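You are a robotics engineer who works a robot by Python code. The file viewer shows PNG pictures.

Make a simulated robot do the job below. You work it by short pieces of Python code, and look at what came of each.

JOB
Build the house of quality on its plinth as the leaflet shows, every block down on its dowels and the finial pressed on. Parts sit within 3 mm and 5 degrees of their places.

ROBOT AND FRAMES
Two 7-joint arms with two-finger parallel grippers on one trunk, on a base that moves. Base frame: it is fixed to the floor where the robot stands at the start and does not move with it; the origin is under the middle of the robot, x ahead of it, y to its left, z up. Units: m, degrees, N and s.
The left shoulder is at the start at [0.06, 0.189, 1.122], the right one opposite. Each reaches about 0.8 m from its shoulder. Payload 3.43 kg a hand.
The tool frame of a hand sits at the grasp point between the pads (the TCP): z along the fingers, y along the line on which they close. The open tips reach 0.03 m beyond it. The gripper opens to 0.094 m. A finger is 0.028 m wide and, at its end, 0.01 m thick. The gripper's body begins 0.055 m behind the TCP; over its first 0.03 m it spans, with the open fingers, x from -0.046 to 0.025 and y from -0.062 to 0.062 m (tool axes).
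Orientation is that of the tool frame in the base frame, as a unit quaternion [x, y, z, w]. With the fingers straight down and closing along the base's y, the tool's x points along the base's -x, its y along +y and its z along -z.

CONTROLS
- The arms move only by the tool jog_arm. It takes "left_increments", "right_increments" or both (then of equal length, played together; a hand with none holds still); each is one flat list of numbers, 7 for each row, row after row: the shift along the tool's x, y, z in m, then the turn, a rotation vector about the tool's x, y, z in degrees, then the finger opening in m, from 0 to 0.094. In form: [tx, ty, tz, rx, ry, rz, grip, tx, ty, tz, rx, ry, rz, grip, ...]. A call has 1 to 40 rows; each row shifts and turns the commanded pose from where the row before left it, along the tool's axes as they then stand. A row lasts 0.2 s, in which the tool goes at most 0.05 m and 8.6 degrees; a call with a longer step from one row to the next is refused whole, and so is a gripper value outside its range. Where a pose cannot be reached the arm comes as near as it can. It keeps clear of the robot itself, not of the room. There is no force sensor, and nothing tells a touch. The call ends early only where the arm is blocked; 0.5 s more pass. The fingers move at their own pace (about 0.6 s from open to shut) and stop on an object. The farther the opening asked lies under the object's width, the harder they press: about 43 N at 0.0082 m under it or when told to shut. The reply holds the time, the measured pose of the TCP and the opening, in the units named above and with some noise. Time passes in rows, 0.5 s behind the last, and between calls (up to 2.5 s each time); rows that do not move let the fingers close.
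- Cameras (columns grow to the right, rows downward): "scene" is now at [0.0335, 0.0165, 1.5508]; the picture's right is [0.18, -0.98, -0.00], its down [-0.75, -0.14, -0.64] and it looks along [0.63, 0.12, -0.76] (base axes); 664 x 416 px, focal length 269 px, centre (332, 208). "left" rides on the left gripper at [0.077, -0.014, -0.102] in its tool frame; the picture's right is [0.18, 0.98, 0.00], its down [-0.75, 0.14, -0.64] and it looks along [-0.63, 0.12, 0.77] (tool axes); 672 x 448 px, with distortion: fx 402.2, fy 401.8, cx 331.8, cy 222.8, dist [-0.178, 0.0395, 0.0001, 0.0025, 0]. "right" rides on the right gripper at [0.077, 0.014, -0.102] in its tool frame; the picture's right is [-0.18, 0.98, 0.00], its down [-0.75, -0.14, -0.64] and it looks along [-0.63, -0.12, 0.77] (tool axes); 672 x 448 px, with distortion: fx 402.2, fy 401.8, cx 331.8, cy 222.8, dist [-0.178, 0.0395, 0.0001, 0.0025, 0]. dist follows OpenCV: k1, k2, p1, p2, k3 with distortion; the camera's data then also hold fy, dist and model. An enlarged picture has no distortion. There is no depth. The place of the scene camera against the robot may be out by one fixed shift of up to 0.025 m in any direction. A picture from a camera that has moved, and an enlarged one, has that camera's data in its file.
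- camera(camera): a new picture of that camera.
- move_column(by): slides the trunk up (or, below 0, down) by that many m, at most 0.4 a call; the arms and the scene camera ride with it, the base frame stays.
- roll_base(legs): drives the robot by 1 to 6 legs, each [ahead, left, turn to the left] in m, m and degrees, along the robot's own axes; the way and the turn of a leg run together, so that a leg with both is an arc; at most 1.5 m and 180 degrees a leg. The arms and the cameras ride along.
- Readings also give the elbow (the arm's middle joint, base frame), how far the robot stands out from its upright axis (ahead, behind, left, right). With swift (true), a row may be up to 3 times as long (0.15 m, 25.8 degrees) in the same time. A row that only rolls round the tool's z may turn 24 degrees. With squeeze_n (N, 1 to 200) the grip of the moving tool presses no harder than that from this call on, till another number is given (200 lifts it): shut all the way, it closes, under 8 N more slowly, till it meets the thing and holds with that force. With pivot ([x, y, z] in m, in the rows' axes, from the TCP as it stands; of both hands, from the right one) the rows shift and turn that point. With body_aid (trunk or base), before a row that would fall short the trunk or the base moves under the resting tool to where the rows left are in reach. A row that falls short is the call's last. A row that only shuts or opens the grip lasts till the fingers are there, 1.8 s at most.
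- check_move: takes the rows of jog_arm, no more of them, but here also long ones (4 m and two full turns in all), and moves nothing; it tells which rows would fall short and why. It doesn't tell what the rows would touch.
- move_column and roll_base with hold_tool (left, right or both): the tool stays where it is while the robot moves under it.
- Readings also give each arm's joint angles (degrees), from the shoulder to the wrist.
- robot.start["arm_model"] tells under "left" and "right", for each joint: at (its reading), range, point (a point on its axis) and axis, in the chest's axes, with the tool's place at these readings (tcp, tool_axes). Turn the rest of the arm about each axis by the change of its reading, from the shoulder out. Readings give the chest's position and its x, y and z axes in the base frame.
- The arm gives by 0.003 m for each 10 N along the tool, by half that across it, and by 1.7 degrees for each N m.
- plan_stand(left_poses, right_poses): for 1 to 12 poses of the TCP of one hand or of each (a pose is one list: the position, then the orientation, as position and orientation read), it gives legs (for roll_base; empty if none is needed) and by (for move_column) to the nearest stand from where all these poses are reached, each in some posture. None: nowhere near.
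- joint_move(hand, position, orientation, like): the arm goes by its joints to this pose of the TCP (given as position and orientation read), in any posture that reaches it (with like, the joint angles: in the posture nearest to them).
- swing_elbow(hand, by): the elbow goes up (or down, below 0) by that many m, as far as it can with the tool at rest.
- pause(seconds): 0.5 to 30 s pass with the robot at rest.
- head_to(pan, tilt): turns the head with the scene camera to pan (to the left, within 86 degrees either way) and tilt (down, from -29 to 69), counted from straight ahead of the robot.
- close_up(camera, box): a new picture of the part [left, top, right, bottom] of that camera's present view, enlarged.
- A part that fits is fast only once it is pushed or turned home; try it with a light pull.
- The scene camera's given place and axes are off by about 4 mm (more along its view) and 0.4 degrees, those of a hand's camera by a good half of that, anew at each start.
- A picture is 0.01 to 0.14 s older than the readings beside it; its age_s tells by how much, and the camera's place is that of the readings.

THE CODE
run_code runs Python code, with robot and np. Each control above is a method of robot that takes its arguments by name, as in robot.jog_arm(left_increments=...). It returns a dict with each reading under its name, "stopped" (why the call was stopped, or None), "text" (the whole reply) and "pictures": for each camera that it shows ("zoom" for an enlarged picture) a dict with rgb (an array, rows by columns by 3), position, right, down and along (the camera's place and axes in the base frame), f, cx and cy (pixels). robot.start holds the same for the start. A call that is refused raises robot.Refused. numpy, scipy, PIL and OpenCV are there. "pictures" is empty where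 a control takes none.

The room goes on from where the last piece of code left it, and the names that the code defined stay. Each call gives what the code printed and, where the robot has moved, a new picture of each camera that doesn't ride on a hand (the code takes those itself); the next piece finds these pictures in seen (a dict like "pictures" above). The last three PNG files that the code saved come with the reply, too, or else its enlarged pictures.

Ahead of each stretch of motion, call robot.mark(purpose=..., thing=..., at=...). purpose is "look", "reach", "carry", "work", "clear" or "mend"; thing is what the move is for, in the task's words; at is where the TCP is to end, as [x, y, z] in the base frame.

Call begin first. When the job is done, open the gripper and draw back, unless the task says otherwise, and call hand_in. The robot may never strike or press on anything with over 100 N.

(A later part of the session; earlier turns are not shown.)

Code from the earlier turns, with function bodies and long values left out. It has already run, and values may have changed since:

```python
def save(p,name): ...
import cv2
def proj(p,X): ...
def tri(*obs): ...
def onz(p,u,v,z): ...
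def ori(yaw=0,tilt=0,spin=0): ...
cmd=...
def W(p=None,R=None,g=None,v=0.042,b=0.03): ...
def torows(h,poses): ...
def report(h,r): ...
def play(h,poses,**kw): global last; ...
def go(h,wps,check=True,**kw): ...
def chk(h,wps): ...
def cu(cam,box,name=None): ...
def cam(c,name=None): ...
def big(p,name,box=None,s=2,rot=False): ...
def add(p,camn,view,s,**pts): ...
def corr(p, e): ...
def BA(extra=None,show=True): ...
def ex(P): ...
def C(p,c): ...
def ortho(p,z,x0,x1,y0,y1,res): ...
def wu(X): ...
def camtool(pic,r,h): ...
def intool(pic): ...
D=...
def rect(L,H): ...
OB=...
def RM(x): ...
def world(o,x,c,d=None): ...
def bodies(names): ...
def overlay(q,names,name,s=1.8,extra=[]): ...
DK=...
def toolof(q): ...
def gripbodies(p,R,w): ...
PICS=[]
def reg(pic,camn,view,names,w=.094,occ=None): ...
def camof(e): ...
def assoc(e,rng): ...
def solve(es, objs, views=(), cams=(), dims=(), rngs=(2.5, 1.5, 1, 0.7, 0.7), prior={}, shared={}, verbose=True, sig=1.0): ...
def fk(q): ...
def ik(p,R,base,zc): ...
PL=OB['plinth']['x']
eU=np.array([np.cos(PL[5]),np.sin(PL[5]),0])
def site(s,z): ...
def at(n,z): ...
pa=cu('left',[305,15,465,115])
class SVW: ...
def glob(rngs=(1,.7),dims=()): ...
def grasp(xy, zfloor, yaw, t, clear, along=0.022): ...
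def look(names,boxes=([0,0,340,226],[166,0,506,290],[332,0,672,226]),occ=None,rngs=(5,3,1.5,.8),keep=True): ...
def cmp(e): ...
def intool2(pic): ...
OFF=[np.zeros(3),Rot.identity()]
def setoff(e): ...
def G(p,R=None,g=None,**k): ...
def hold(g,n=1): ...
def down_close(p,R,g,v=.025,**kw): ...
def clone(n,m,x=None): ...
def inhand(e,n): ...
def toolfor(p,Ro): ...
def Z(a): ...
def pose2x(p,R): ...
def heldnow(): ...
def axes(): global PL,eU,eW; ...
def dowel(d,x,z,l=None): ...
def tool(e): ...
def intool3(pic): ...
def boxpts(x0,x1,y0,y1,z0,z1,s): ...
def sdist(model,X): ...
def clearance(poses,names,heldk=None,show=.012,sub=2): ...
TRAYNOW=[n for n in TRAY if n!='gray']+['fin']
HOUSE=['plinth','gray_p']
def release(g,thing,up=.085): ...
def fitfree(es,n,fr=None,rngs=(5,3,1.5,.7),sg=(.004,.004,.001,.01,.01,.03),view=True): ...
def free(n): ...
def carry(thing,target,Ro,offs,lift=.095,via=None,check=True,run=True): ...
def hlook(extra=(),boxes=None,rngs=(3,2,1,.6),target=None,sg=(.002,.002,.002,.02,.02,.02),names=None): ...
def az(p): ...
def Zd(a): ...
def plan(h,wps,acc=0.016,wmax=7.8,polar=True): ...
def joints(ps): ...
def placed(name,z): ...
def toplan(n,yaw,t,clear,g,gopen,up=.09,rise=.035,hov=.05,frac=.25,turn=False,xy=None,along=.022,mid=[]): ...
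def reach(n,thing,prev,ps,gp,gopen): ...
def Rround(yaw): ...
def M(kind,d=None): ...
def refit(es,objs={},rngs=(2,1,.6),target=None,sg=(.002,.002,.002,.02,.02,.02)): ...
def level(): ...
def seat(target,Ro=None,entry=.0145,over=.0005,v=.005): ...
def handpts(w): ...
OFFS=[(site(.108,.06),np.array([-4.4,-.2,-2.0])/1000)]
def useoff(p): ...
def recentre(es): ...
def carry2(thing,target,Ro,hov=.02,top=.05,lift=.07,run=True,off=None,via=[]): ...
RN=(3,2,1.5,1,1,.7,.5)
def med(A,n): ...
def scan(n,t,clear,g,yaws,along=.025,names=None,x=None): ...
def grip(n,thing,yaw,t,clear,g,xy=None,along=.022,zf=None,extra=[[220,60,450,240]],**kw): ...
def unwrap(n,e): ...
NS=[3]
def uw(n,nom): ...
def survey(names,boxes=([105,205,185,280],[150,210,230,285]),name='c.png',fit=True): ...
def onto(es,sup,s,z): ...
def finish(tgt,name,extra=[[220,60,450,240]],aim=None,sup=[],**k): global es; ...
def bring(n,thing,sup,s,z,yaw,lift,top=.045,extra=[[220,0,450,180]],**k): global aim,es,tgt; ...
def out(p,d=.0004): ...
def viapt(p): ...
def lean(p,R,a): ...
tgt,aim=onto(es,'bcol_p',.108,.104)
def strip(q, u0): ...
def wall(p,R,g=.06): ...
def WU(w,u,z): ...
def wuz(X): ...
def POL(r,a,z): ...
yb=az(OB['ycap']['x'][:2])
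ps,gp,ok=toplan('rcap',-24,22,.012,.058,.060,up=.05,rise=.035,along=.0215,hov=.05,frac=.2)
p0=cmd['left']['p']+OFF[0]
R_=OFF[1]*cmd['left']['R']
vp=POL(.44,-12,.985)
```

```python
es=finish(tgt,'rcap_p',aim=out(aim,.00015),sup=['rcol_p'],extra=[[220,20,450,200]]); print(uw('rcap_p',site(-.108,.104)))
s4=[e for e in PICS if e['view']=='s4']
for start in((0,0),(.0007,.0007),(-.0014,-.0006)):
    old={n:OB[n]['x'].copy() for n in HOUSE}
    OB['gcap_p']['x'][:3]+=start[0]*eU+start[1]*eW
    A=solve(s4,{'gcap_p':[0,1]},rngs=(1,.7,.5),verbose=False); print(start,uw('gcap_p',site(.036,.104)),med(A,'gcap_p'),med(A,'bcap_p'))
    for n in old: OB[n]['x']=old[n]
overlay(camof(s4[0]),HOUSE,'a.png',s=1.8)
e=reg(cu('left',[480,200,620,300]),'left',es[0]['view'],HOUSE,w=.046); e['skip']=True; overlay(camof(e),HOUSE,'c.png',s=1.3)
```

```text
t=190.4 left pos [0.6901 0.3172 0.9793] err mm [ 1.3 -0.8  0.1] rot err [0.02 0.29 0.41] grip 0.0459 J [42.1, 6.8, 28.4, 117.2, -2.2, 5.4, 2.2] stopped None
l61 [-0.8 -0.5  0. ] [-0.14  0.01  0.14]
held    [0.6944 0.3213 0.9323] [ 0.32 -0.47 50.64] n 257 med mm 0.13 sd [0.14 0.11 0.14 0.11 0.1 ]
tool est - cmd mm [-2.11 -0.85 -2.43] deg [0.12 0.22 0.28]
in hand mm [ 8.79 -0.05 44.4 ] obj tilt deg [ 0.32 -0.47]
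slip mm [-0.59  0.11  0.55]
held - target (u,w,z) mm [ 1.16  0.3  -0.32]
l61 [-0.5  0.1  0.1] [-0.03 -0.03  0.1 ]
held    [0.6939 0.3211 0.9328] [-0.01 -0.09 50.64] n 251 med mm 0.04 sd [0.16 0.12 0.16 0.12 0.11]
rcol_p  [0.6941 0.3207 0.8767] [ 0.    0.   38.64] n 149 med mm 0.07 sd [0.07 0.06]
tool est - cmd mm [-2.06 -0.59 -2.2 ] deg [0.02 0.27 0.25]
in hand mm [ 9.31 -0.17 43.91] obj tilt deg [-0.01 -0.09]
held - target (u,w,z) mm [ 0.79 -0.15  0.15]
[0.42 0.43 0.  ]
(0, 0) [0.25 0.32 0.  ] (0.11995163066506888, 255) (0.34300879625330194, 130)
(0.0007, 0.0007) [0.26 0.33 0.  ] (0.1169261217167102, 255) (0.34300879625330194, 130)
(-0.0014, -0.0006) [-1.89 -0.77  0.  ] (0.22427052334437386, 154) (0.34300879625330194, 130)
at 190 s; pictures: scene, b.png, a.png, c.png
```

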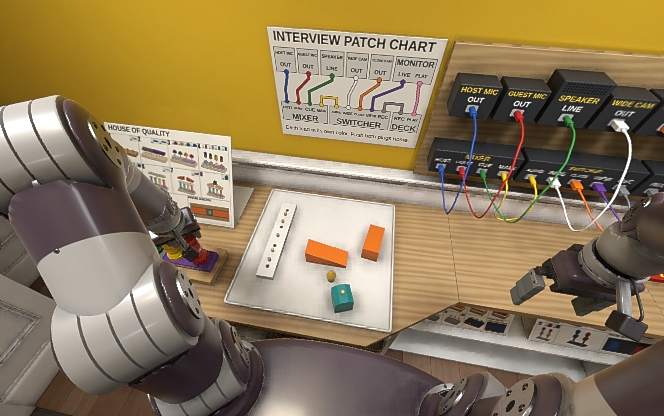

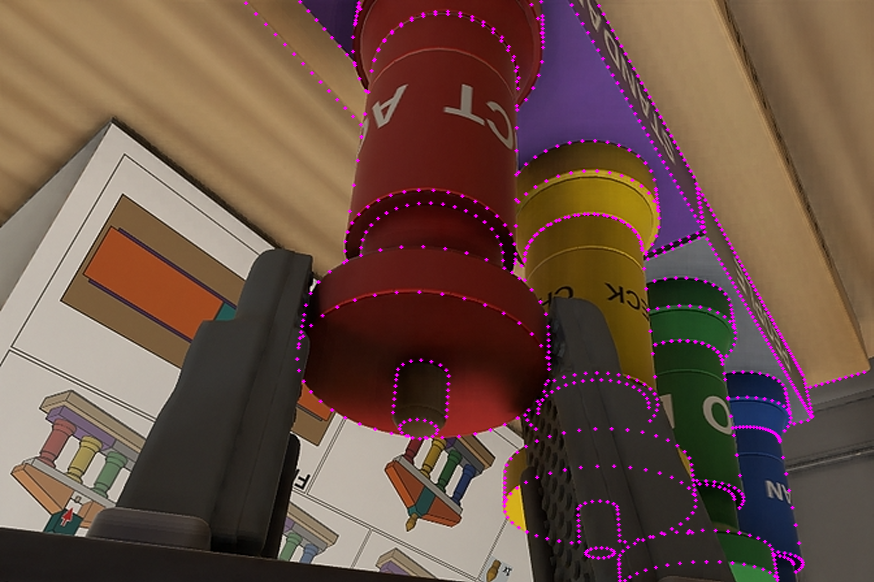

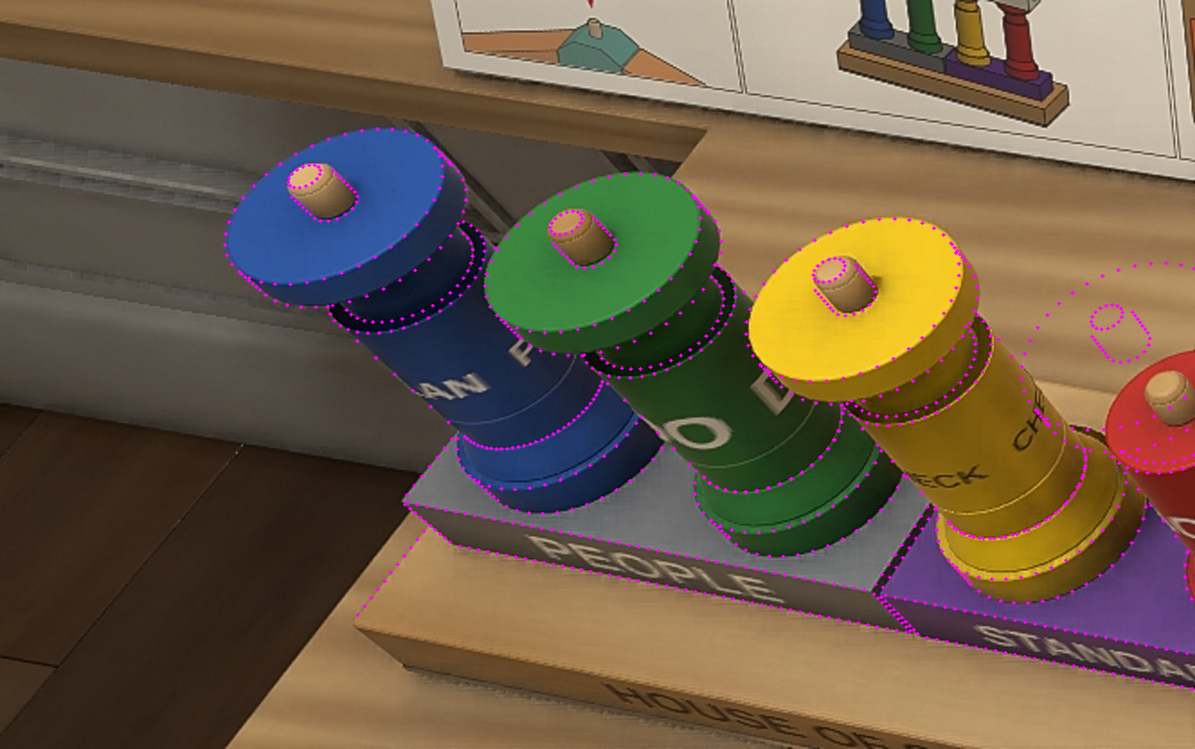

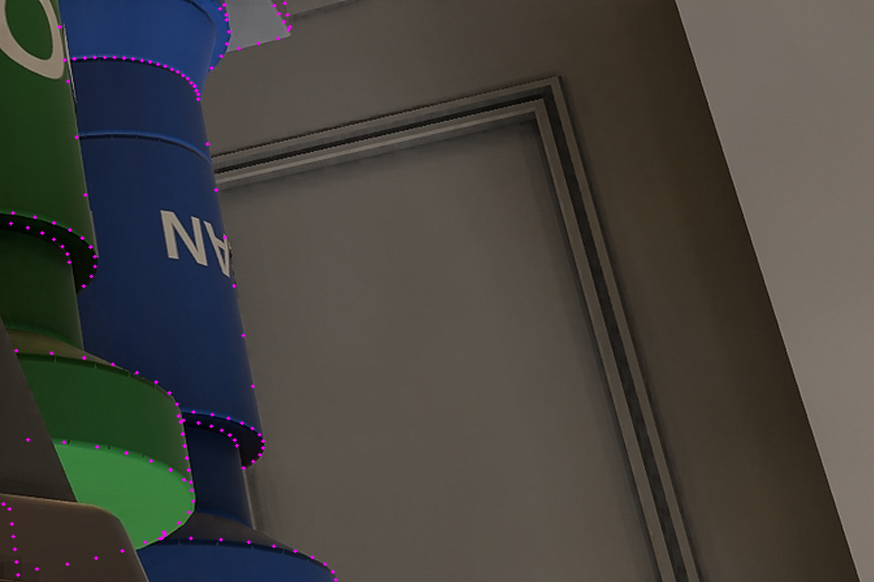

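```python
yb=np.degrees(OB['beam']['x'][5])
ps,gp,ok=toplan('beam',yb,12,.0035,.066,.060,up=.045,rise=.035,along=.021,hov=.05,frac=.3); joints(ps)
if ok: es=reach('beam','white beam','red capital',ps,gp,.060)
survey(['bcap_p','gcap_p'],boxes=([95,205,175,275],),fit=False)
```

```text
11 rows; near: {'finger-beam': (8.0, 10), 'finger-ycap_p': (11.3, 0), 'finger-rcap_p': (5.9, 0)}
every row is in reach
[[ 42  41  36  31  26  22  18  14  11  10]
 [118 118 117 116 114 111 107 103 100  98]
 [ -1   0   2   3   4   6   7   8   9   9]
 [  8  12  16  18  16  14  13  13  13  14]
 [  1   0  -3  -6  -9 -12 -15 -17 -18 -18]]
t=190.9 left pos [0.6885 0.3183 0.9777] err mm [-0.3  0.3 -1.5] rot err [-0.12  0.37  0.39] grip 0.0597 J [42.2, 6.8, 28.5, 117.2, -2.3, 5.3, 2.2] stopped None
t=193.9 left pos [0.7714 0.1066 0.8904] err mm [ 1.2 -0.6 -1.6] rot err [0.3  0.44 0.4 ] grip 0.0659 J [10.5, 28.6, 28.3, 97.9, 7.6, 13.5, -16.7] stopped None
l62 [ 0.1  1.6 -0.2] [0.06 0.08 0.04]
beam    [0.7728 0.1056 0.8041] [  0.     0.   -14.57] n 477 med mm 0.08 sd [0.24 0.22 0.11]
beam moved mm [0.46 0.08 0.  ] deg [0.  0.  0.1]
tool est - cmd mm [-0.54 -0.13 -2.26] deg [0.35 0.34 0.56]
bcap_p scene - map (u,w,z) [0.17 0.34 0.  ]
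gcap_p scene - map (u,w,z) [0.67 0.58 0.  ]
at 194 s; pictures: scene, a.png, c.png
```

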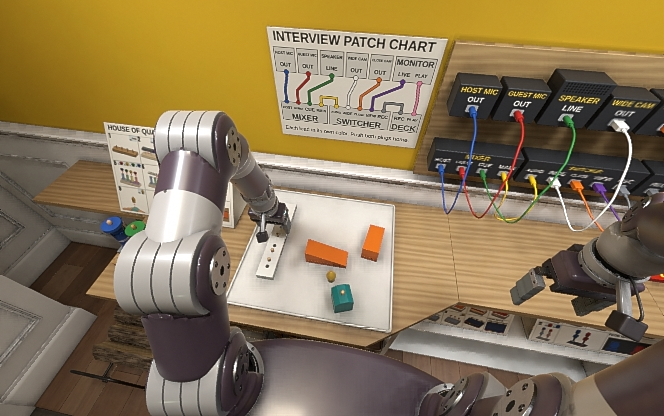

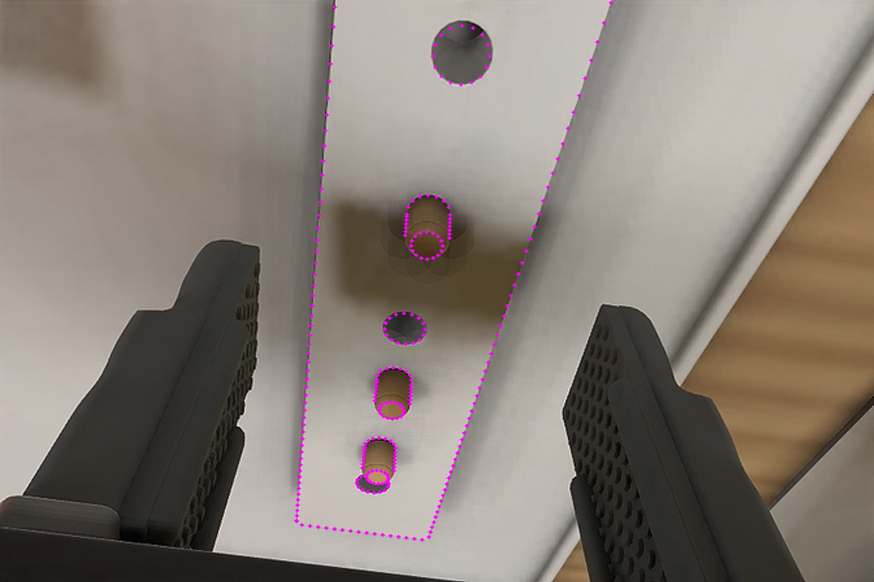

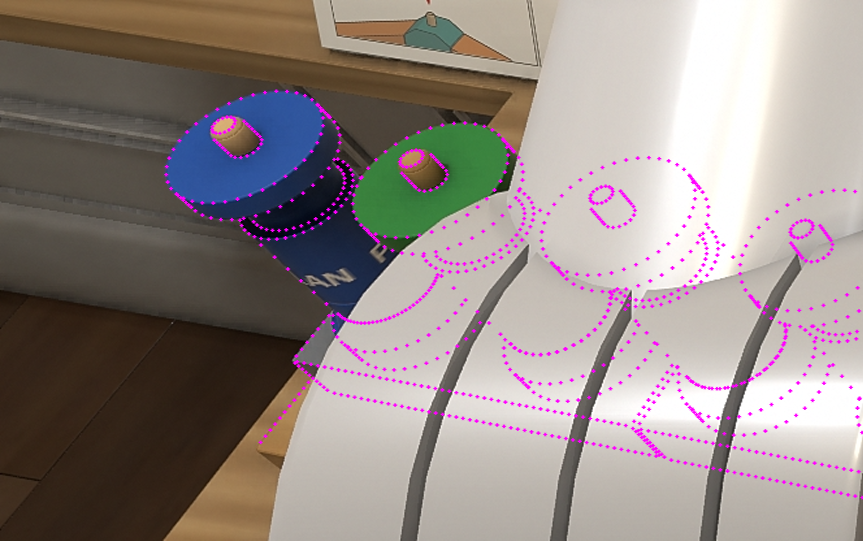

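```python
M2=M; D['hm']=.006
def M(kind,d=None):
    d=d or D
    return M2(kind,{**d,'hr':d['hm']}) if kind=='beam' else M2(kind,d)
DK['beam']=[k for k in DK['beam'] if k!='hr']+['hm']
solve(es,{'beam':[0,1,5]},views=[es[0]['view']],dims=['hm'],rngs=(1.5,1,.7,.5),prior={'beam':(OB['beam']['x'].copy(),[.001]*3+[.005]*3)}); setoff(es[0])
es=grip('beam','white beam',np.degrees(OB['beam']['x'][5]),12,.0035,.040,along=.021)
```

```text
l62 [ 0.2  1.5 -0.2] [0.03 0.06 0.02]
{'hm': 5.85}
beam    [0.7727 0.1056 0.8041] [  0.     0.   -14.57] n 484 med mm 0.07 sd [0.22 0.22 0.1 ]
tool est - cmd mm [-0.54 -0.13 -2.28] deg [0.32 0.32 0.55]
t=195.7 left pos [0.7686 0.1064 0.8401] err mm [-0.4 -0.4 -2. ] rot err [0.03 0.08 0.08] grip 0.0493 J [10.8, 35.1, 31.4, 94.7, 19.9, 7.0, -29.6] stopped None
l63 [0.1 0.1 1.2] [0.02 0.05 0.  ]
held    [0.7724 0.1057 0.8044] [ -0.37   0.05 -14.78] n 359 med mm 0.07 sd [0.31 0.4  0.39 0.15 0.12 0.12]
held moved mm [-0.23  0.09  0.35] deg [-0.37  0.05 -0.21]
l63 [0.5 0.3 0.7] [-0.    0.03 -0.01]
held    [0.7722 0.1061 0.8049] [ -0.49   0.03 -14.78] n 350 med mm 0.06 sd [0.36 0.54 0.6  0.19 0.14 0.12]
tool est - cmd mm [-1.96  0.99 -2.38] deg [0.03 0.07 0.21]
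in hand mm [ 2.09 -0.18 35.24] obj tilt deg [-0.49  0.03]
fit (0.06361352298793468, 350) shift 0.0010231541858325896
at 196 s; pictures: scene, b.png
```

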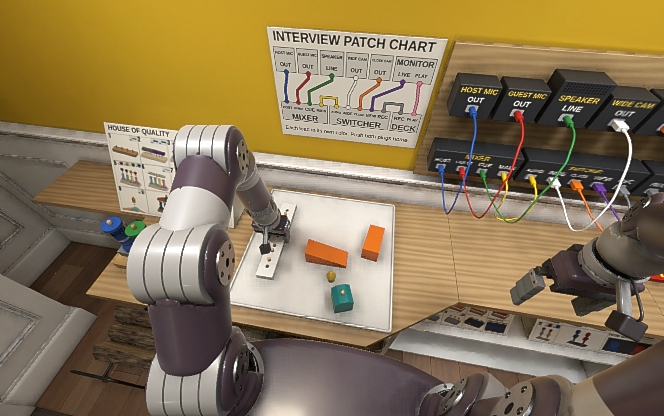

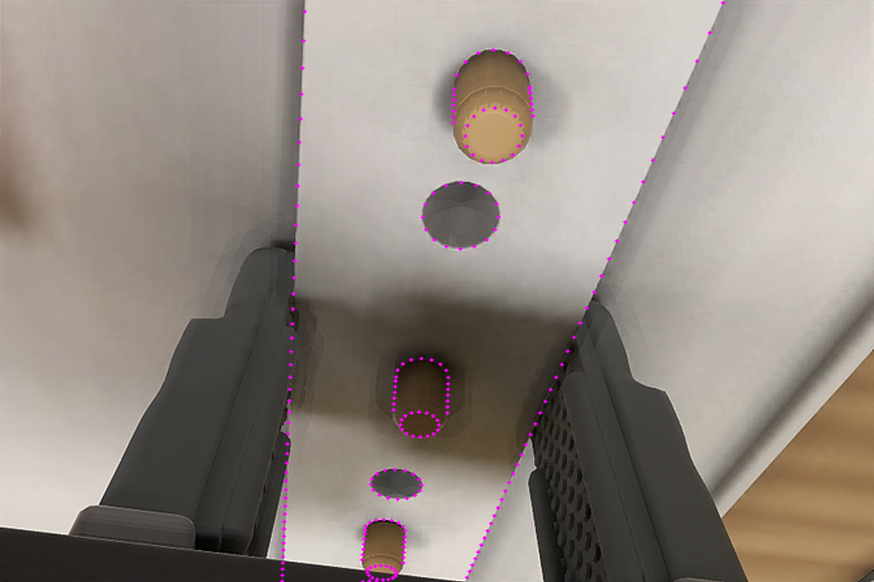

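```python
axes()
tgt=site(0.0003,.134)+.0001*eW; Ro=Z(PL[5]); tp,tR=toolfor(tgt,Ro); p0=cmd['left']['p']+OFF[0]; R_=OFF[1]*cmd['left']['R']
d=OFF[0]-np.array([-2.5,-2,-2])/1000
wp=[G(p0+[0,0,.06],v=.035,b=.04),G(WU(.17,.38,1.02),Zd(42)*R_,b=.1),G(tp+d-.022*eW-.01*eU+[0,0,.032],tR)]
ps=plan('left',wp); b=clearance(ps[1:],TRAYNOW+HOUSE,'beam',show=.05); t=robot.check_move(left_increments=torows('left',ps))['text']; print(t); joints(ps)
```

```text
14 rows; near: {'finger-ycap_p': (22.8, 12), 'finger-rcap_p': (22.5, 9), 'body-wA': (45.1, 0), 'held-ycol_p': (45.5, 10), 'held-rcol_p': (43.8, 9), 'held-ycap_p': (15.5, 10), 'held-rcap_p': (13.8, 9), 'held-leaflet': (33.7, 4), 'finger-gcap_p': (38.1, 13), 'held-gcol_p': (46.4, 10), 'held-gcap_p': (16.5, 10), 'held-bcap_p': (18.6, 12), 'held-bcol_p': (48.6, 12)}
every row is in reach
[[ 11  11  11  13  15  17  20  22  27  31  36  41  45  48  50]
 [ 97 100 103 107 111 113 114 115 114 113 110 106 101  97  96]
 [ 16  12   7   2  -3  -6  -8 -10 -10 -11 -12 -12 -12 -12 -12]
 [  9  12  14  16  18  21  23  26  28  30  32  35  37  40  41]
 [-26 -21 -14  -3   7  15  23  29  33  36  39  43  45  47  48]]
at 196 s; pictures: scene
```

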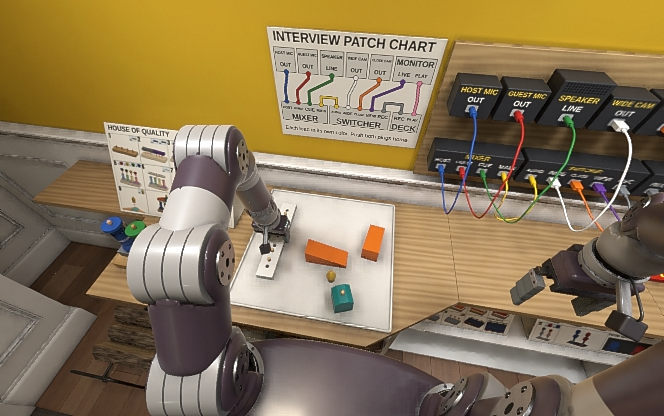

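```python
wp=[G(p0+[0,0,.06],v=.035,b=.04),G(WU(.17,.38,1.045),Zd(42)*R_,v=.038,b=.1),G(tp+d-.022*eW-.01*eU+[0,0,.032],tR,v=.035)]
ps=plan('left',wp); b=clearance(ps[1:],TRAYNOW+HOUSE,'beam',show=.03); t=robot.check_move(left_increments=torows('left',ps))['text']; print(t)
assert t.startswith('every')
robot.mark(purpose='carry',thing='white beam',at=tp.tolist()); play('left',ps)
es=hlook(target=tgt,extra=[[130,0,310,130]],rngs=RN)
overlay(camof(es[0]),HOUSE+['held'],'a.png',s=1.5); H=cam('left','b.png')
Zs=cu('scene',[140,185,230,275]); overlay(C(Zs,'scene2'),HOUSE+['held'],'c.png',s=1.5)
```

```text
15 rows; near: {'finger-ycap_p': (24.1, 13), 'held-ycap_p': (19.6, 14), 'held-rcap_p': (19.6, 14), 'held-gcap_p': (19.6, 14), 'held-bcap_p': (19.6, 14)}
every row is in reach
t=199.9 left pos [0.6992 0.4171 1.0297] err mm [-1.3 -1.  -1.8] rot err [0.01 0.17 0.13] grip 0.0493 J [49.6, 20.7, 14.1, 96.7, -12.6, 40.0, 48.8] stopped None
l64 [1.2 1.  0.7] [-0.05 -0.13 -0.07]
held    [0.6997 0.4217 0.9949] [ 0.04 -0.   73.89] n 277 med mm 0.05 sd [0.2  0.24 0.52 0.14 0.17 0.07]
tool est - cmd mm [-2.4  -1.51 -1.94] deg [0.13 0.04 0.19]
in hand mm [ 2.22 -0.2  35.08] obj tilt deg [ 0.04 -0.  ]
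slip mm [ 0.13 -0.01 -0.17]
held - target (u,w,z) mm [ -9.6  -22.02  32.2 ]
at 200 s; pictures: scene, a.png, b.png, c.png
```

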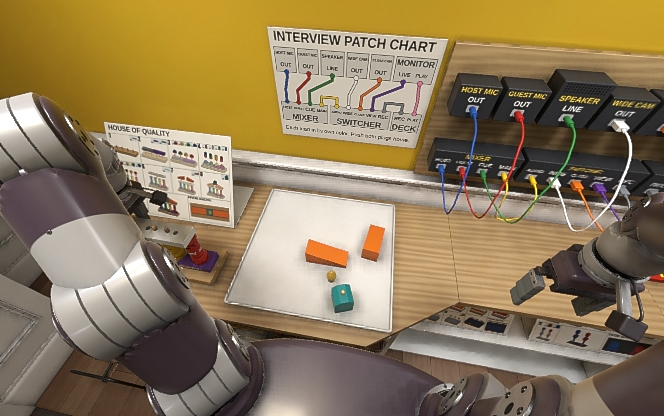

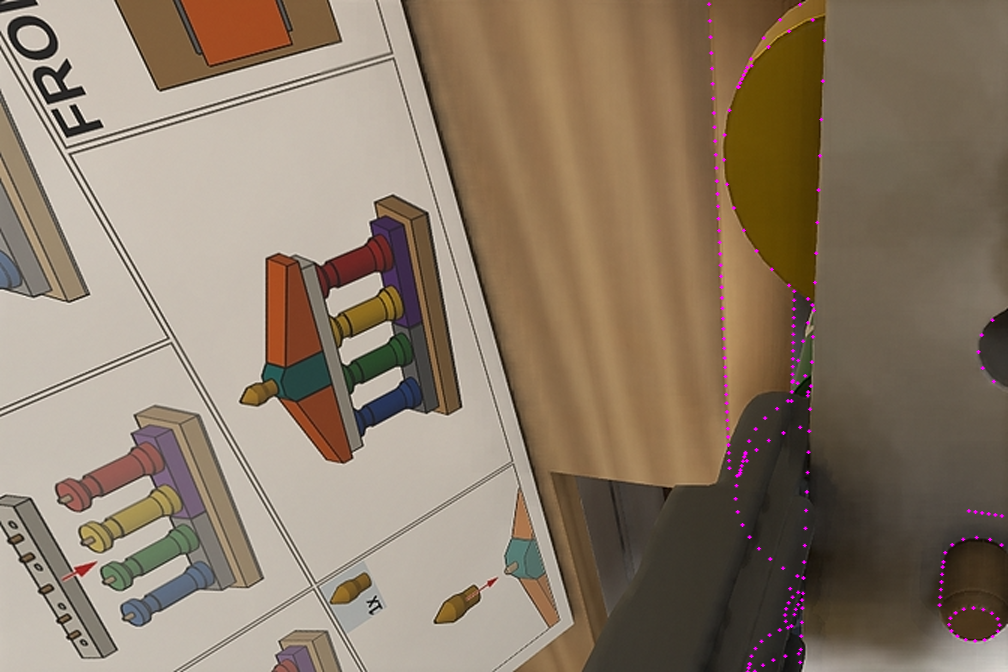

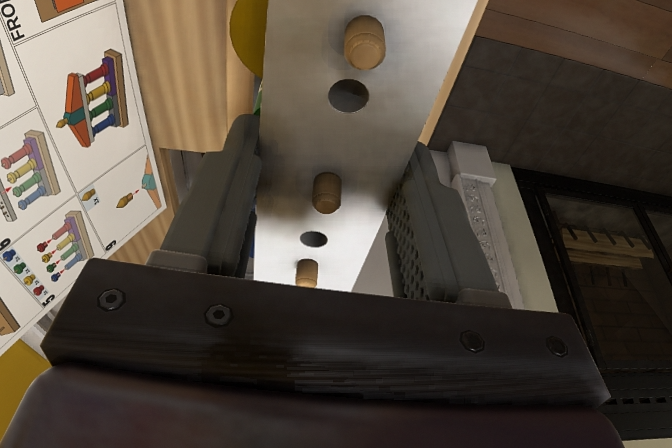

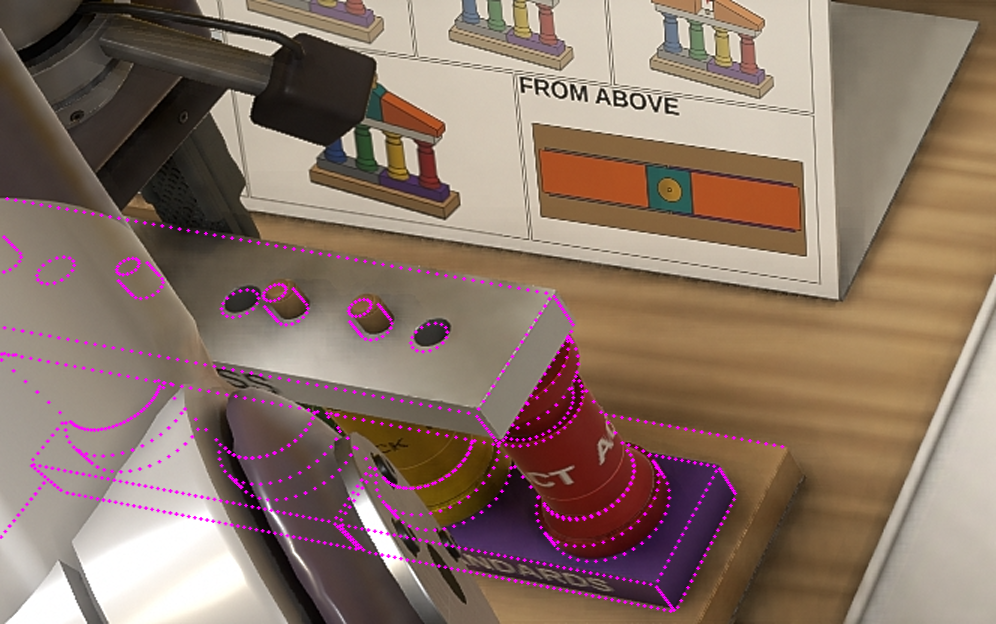

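```python
def joint(es,sboxes,target,objs={},rngs=(1.5,1,.7,.5)):
    v='s%d'%NS[0]; NS[0]+=1; ss=[reg(cu('scene',b),'scene2',v,HOUSE+['held']) for b in sboxes]
    for e in ss: e['skip']=True
    solve(ss,{},views=[v],rngs=(2,1),verbose=False)
    fr=[0,1,2,3,4]+([5] if 5 in free('held') else [])
    pr={'held':(OB['held']['x'].copy(),(.002,.002,.002,.02,.02,.02))}; pr.update({n:(OB[n]['x'].copy(),[.0005,.0005,.0003,.003,.003,.005]) for n in objs})
    A=solve(es+ss,{'held':fr,**objs},views=[es[0]['view'],v],rngs=rngs,prior=pr); setoff(es[0]); inhand(es[0],'held')
    print('held - target',uw('held',target),'yaw',round(float(np.degrees(OB['held']['x'][5]-PL[5])),2)); return ss
ss=joint(es,[[165,215,225,275]],tgt)
tp,tR=toolfor(tgt,Ro)
go('left',[G(tp+[0,0,.026],tR,v=.015,b=.006),G(tp+[0,0,.0165],v=.007)])
es=hlook(target=tgt,rngs=(2,1.5,1)); ss=joint(es,[[165,215,225,275]],tgt)
overlay(camof(ss[0]),HOUSE+['held'],'a.png',s=1.6); overlay(camof(es[0]),HOUSE+['held'],'b.png',s=1.3)
```

```text
l64 [1.2 1.  0.1] [-0.09 -0.08 -0.12]
s6 [-0.8  2.  -1.1] [ 0.15  0.04 -0.14]
held    [0.6994 0.4212 0.9953] [ 0.01  0.11 74.05] n 516 med mm 0.09 sd [0.17 0.19 0.36 0.09 0.13 0.05]
tool est - cmd mm [-2.56 -1.91 -1.49] deg [0.17 0.02 0.27]
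in hand mm [ 2.33 -0.12 35.04] obj tilt deg [0.01 0.11]
held - target [-10.12 -22.15  32.66] yaw 0.15
t=201.1 left pos [0.724  0.4218 1.0135] err mm [-0.5  0.1 -1.9] rot err [0.02 0.29 0.28] grip 0.0493 J [48.2, 25.9, 13.8, 91.6, -12.8, 40.4, 50.3] stopped None
l65 [0.4 0.  0.1] [-0.02 -0.02  0.06]
held    [0.7248 0.4252 0.9787] [-0.04  0.17 73.88] n 277 med mm 0.06 sd [0.36 0.61 0.67 0.13 0.18 0.09]
tool est - cmd mm [-1.15 -1.48 -1.91] deg [0.06 0.4  0.34]
in hand mm [ 2.24 -0.23 35.02] obj tilt deg [-0.04  0.17]
slip mm [-0.09 -0.11 -0.02]
held - target (u,w,z) mm [ 0.76  1.14 16.1 ]
l65 [ 0.1 -0.1  0.2] [-0.02  0.07  0.01]
s7 [-0.2  1.3 -0.7] [ 0.06  0.01 -0.06]
held    [0.7249 0.4253 0.9785] [-0.03  0.29 74.01] n 519 med mm 0.08 sd [0.29 0.3  0.43 0.09 0.13 0.06]
tool est - cmd mm [-0.98 -1.48 -2.12] deg [0.06 0.4  0.44]
in hand mm [ 2.23 -0.17 35.05] obj tilt deg [-0.03  0.29]
held - target [ 0.83  1.24 15.87] yaw 0.11
at 201 s; pictures: scene, a.png, b.png
```

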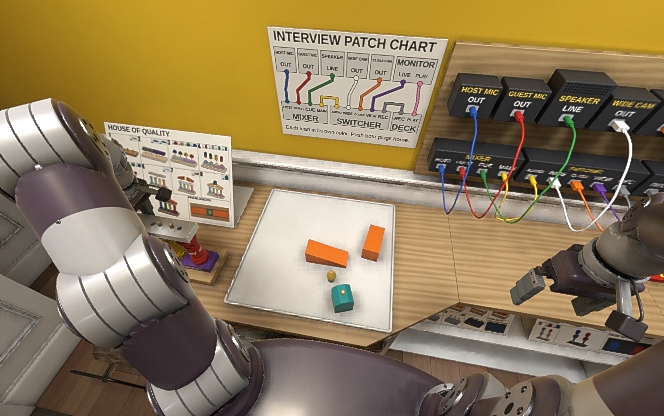

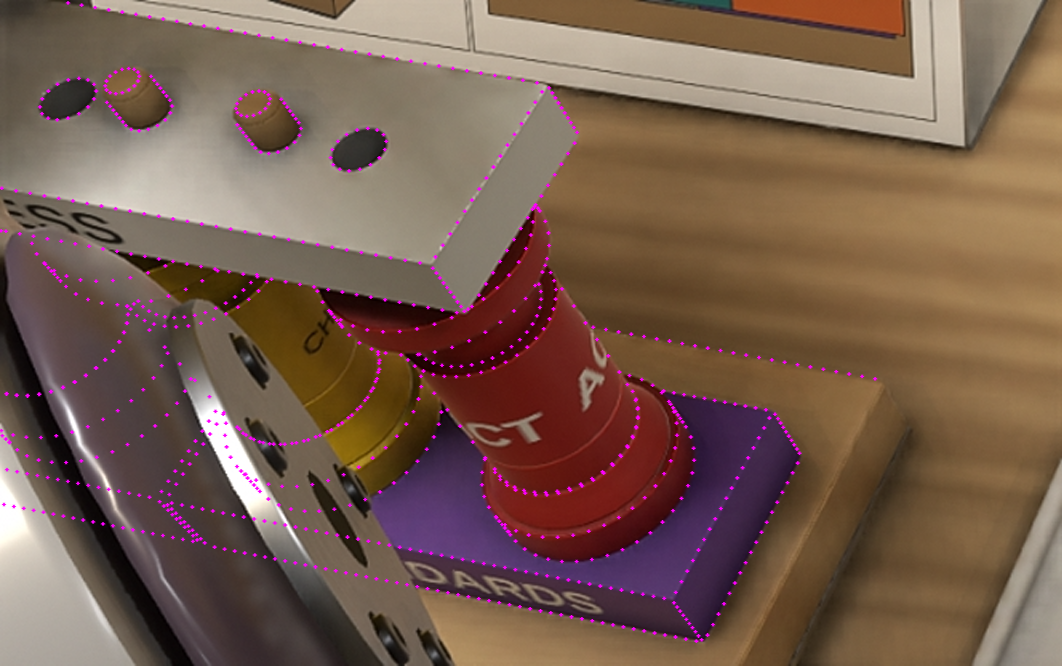

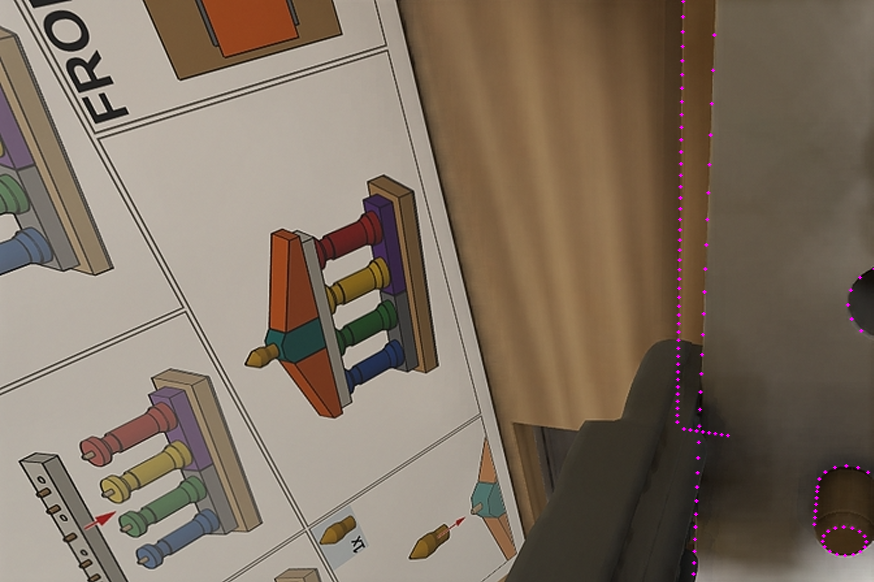

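```python
aim=tgt+.0002*eU+.0003*eW
seat(aim,Ro,entry=.0135,over=.0006,v=.0035)
es=hlook(target=tgt,rngs=(2,1.5,1),extra=[[300,60,400,130]]); ss=joint(es,[[165,215,225,275]],tgt)
overlay(camof(ss[0]),HOUSE+['held'],'a.png',s=1.6); save(es[-1]['pic'],'b.png')
```

```text
t=202.5 left pos [0.7224 0.4229 0.9984] err mm [-0.9  1.6 -0.5] rot err [0.08 0.06 0.49] grip 0.0493 J [48.4, 26.6, 15.1, 92.4, -13.2, 37.2, 50.8] stopped None
l66 [1.2 0.  0.3] [-0.02  0.03  0.11]
held    [0.7236 0.4235 0.9635] [-0.07 -0.3  73.98] n 303 med mm 0.07 sd [0.36 0.82 0.84 0.15 0.18 0.1 ]
tool est - cmd mm [-1.4  -2.86 -0.64] deg [0.   0.19 0.52]
in hand mm [ 2.26 -0.2  35.04] obj tilt deg [-0.07 -0.3 ]
slip mm [ 0.03 -0.03 -0.01]
held - target (u,w,z) mm [-1.27  0.43  0.88]
l66 [1.  0.7 1.3] [-0.03  0.03  0.09]
s8 [ 0.4  0.5 -0.9] [-0.02 -0.    0.01]
held    [0.7238 0.4247 0.9634] [-0.01 -0.16 73.99] n 545 med mm 0.07 sd [0.29 0.31 0.46 0.11 0.13 0.06]
tool est - cmd mm [-1.11 -1.64 -0.76] deg [0.   0.17 0.53]
in hand mm [ 2.23 -0.15 35.08] obj tilt deg [-0.01 -0.16]
held - target [0.02 0.33 0.73] yaw 0.08
at 203 s; pictures: scene, a.png, b.png
```

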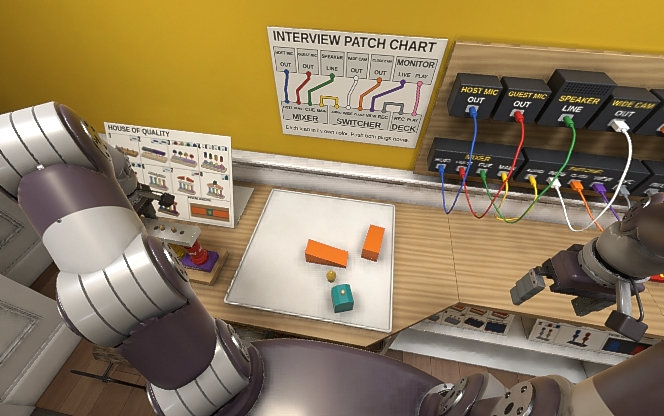

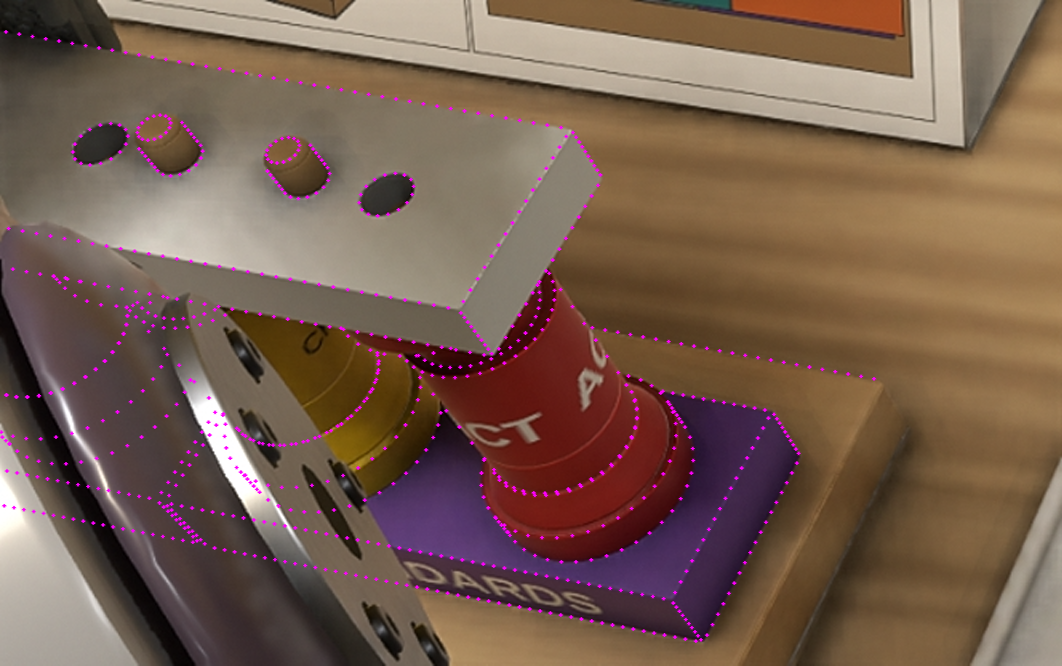

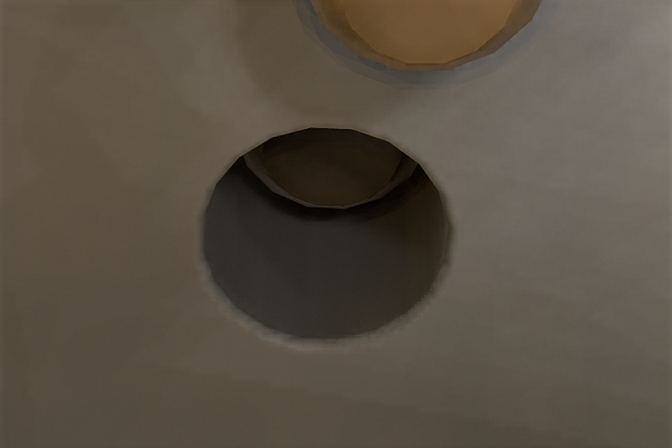

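```python
OFFS.append((cmd['left']['p'].copy(),OFF[0].copy())); placed('beam_p',tgt[2])
im=np.asarray(pa['rgb']).astype(np.uint8)[::-1,::-1].copy()
src=np.float32([[173.5,181.5],[1126,353],[1079,694.5],[133,512]])/1.8-.22
dst=np.float32([[0,0],[310,0],[310,110],[0,110]])*8+40
im=cv2.warpPerspective(im,cv2.getPerspectiveTransform(src,dst),(310*8+80,110*8+80),flags=cv2.INTER_CUBIC)
pr=im[40+8*33:40+8*39].astype(float).sum(-1).mean(0)
from scipy.signal import find_peaks
print([round((i-40)/8-155,2) for i in find_peaks(-pr,prominence=8)[0]])
xw=OB['wB']['x']; dr=np.array([np.cos(xw[5]),np.sin(xw[5])]); yw=np.degrees(xw[5])
ps,gp,ok=toplan('wB',yw,18,.019,.066,.066,up=.055,rise=.035,along=.0283,hov=.05,frac=.25,xy=xw[:2]+.054*dr); joints(ps)
HELD0=None
p_,R_=grasp(site(.026+.054,0),PL[2]+.154,np.degrees(PL[5]),18,.019,.0283)
for dz in(0,.03,.05): print(dz,ik(p_+[0,0,dz],R_,(.248,-.0147,-15.55),1.1215))
```

```text
[np.float64(-157.25), np.float64(-155.25), np.float64(-153.38), np.float64(-150.5), np.float64(-148.62), np.float64(-26.5), np.float64(-25.25), np.float64(-23.5), np.float64(24.38), np.float64(25.62), np.float64(148.0), np.float64(149.88), np.float64(151.88), np.float64(154.75), np.float64(156.62)]
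20 rows; near: {'finger-beam_p': (7.8, 0), 'finger-wB': (7.0, 19)}
every row is in reach
[[ 48  48  44  39  34  28  22  16  10   4  -1  -7 -12 -17 -21 -25 -28 -30
  -31]
 [ 92  93  97 102 106 109 112 113 114 114 113 111 108 105 101  97  92  88
   87]
 [-13 -12 -12 -13 -13 -14 -15 -16 -18 -20 -22 -23 -24 -25 -25 -24 -22 -21
  -21]
 [ 39  42  41  39  37  35  33  29  27  24  22  20  19  18  18  18  19  19
   20]
 [ 50  49  48  48  48  47  48  48  49  50  51  51  51  50  49  47  44  42
   41]]
0 (0.0, array([ 53.,  33.,  10.,  81., -16.,  43.,  47.]))
0.03 (0.0, array([ 53.,  33.,   5.,  81., -15.,  47.,  45.]))
0.05 (0.0, array([ 53.,  33.,   1.,  82., -14.,  50.,  44.]))
at 203 s; pictures: scene
```

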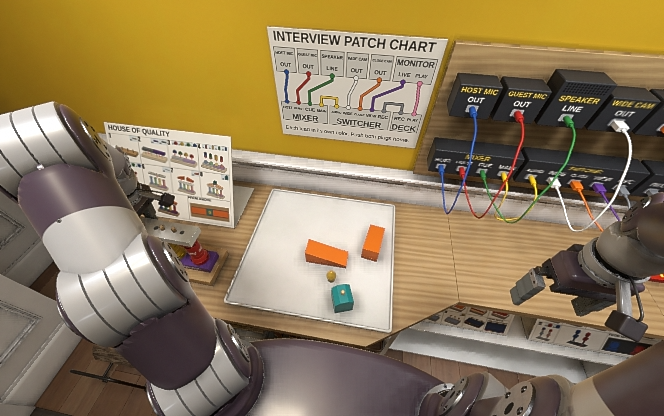

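```python
if ok: es=reach('wB','left roof wedge','white beam',ps,gp,.066)
survey(['beam_p'],boxes=([85,195,175,275],[130,205,230,285]),fit=False)
```

```text
t=203.1 left pos [0.7226 0.4226 0.9985] err mm [-0.7  1.3 -0.4] rot err [0.1  0.1  0.08] grip 0.0665 J [48.5, 26.6, 15.2, 92.4, -13.1, 36.9, 50.1] stopped None
t=207.9 left pos [ 0.7169 -0.1919  0.9051] err mm [ 0.6 -1.2 -1.6] rot err [-0.    0.05  0.3 ] grip 0.0665 J [-30.5, 37.7, 22.0, 85.1, -20.4, 19.6, 40.6] stopped None
l67 [-0.2 -0.2  0.8] [0.04 0.02 0.03]
wB      [ 0.6742 -0.1728  0.8041] [  0.    0.  -23.5] n 268 med mm 0.03 sd [0.37 0.82 0.11]
wB moved mm [0.58 1.46 0.  ] deg [ 0.    0.   -0.01]
tool est - cmd mm [ 0.59  0.06 -3.58] deg [-0.07  0.14  0.25]
beam_p scene - map (u,w,z) [ 0.28 -0.14  0.  ]
at 208 s; pictures: scene, a.png, c.png
```

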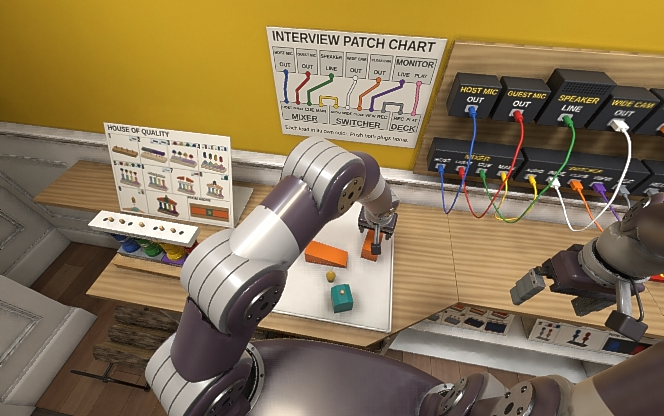

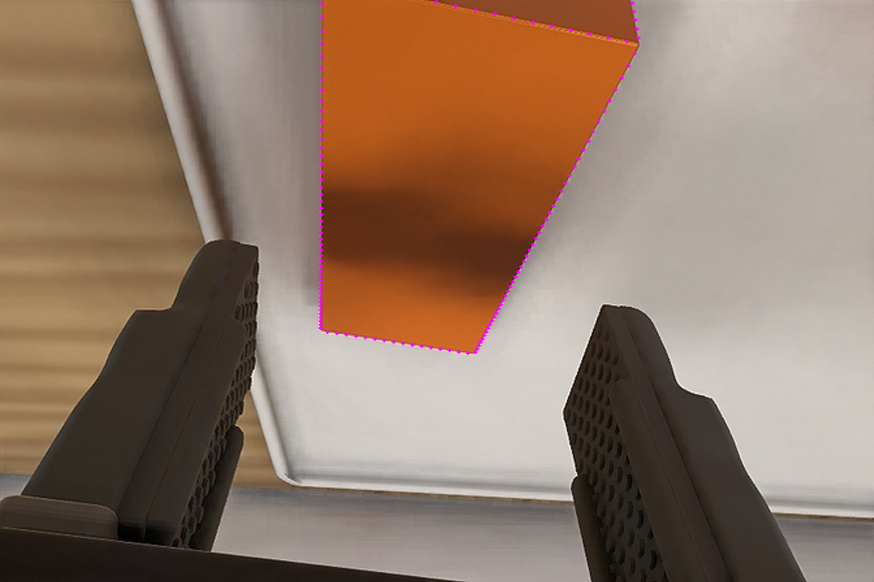

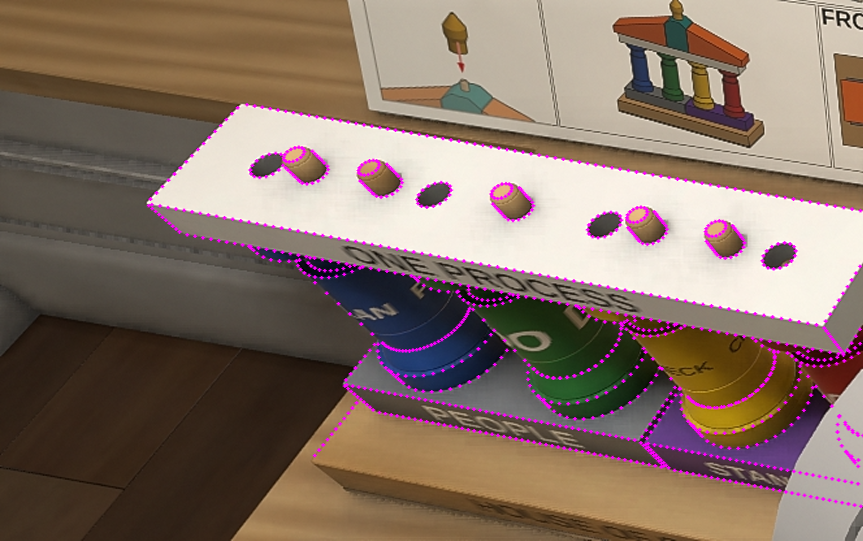

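```python
xw=OB['wB']['x']; dr=np.array([np.cos(xw[5]),np.sin(xw[5])]); yw=np.degrees(xw[5])
es=grip('wB','left roof wedge',yw,18,.0195,.040,xy=xw[:2]+.054*dr,along=.0283,extra=[[220,0,500,150]])
def onbeam(s,z=.020):
    b=OB['beam_p']['x']; return b[:3]+s*np.array([np.cos(b[5]),np.sin(b[5]),0])+[0,0,z]
tgt=onbeam(.026); Ro=Z(OB['beam_p']['x'][5])
p0=cmd['left']['p']+OFF[0]; R_=OFF[1]*cmd['left']['R']; vp=POL(.43,0,1.05)
carry2('left roof wedge',tgt,Ro,hov=.022,top=.045,lift=.07,off=np.array([-2,-1.7,-2.3])/1000,via=[G(vp,Zd(55)*R_,b=.12)],run=False)
```

```text
t=209.5 left pos [ 0.7167 -0.1907  0.8588] err mm [ 1.6  0.2 -1.2] rot err [-0.05  0.15  0.04] grip 0.0494 J [-30.7, 44.8, 21.0, 84.3, -27.5, 14.8, 48.2] stopped None
l68 [-0.   0.5  1.5] [-0.01 -0.04  0.03]
held    [ 0.6743 -0.1734  0.8045] [ -0.    -0.16 -23.37] n 312 med mm 0.07 sd [0.35 0.21 0.4  0.12 0.11 0.12]
held moved mm [ 0.09 -0.57  0.44] deg [-0.   -0.16  0.13]
l68 [-0.3  0.7  0.8] [-0.03 -0.04  0.04]
held    [ 0.6739 -0.1735  0.8052] [  0.    -0.19 -23.39] n 311 med mm 0.07 sd [0.49 0.28 0.63 0.13 0.12 0.13]
tool est - cmd mm [-0.5  -0.27 -2.1 ] deg [0.02 0.01 0.14]
in hand mm [58.62 -0.26 36.35] obj tilt deg [ 0.   -0.19]
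fit (0.06581903072593694, 311) shift 0.001351094606681151
21 rows; near: {}
every row is in reach
[[-31 -31 -30 -26 -22 -18 -14  -9  -4   1   7  12  17  23  28  33  38  43
   48  51  53  53]
 [ 85  87  90  94  98 101 103 104 105 105 105 104 103 102 100  98  95  91
   86  81  79  80]
 [-26 -22 -20 -21 -22 -22 -22 -22 -21 -20 -20 -19 -18 -18 -17 -17 -16 -15
  -15 -14 -14 -14]
 [ 16  19  22  22  22  23  24  26  28  30  32  34  36  37  39  40  42  44
   47  50  49  47]
 [ 46  43  40  43  45  47  49  49  50  50  51  51  50  50  49  48  47  46
   45  44  44  45]]
at 210 s; pictures: scene, b.png
```

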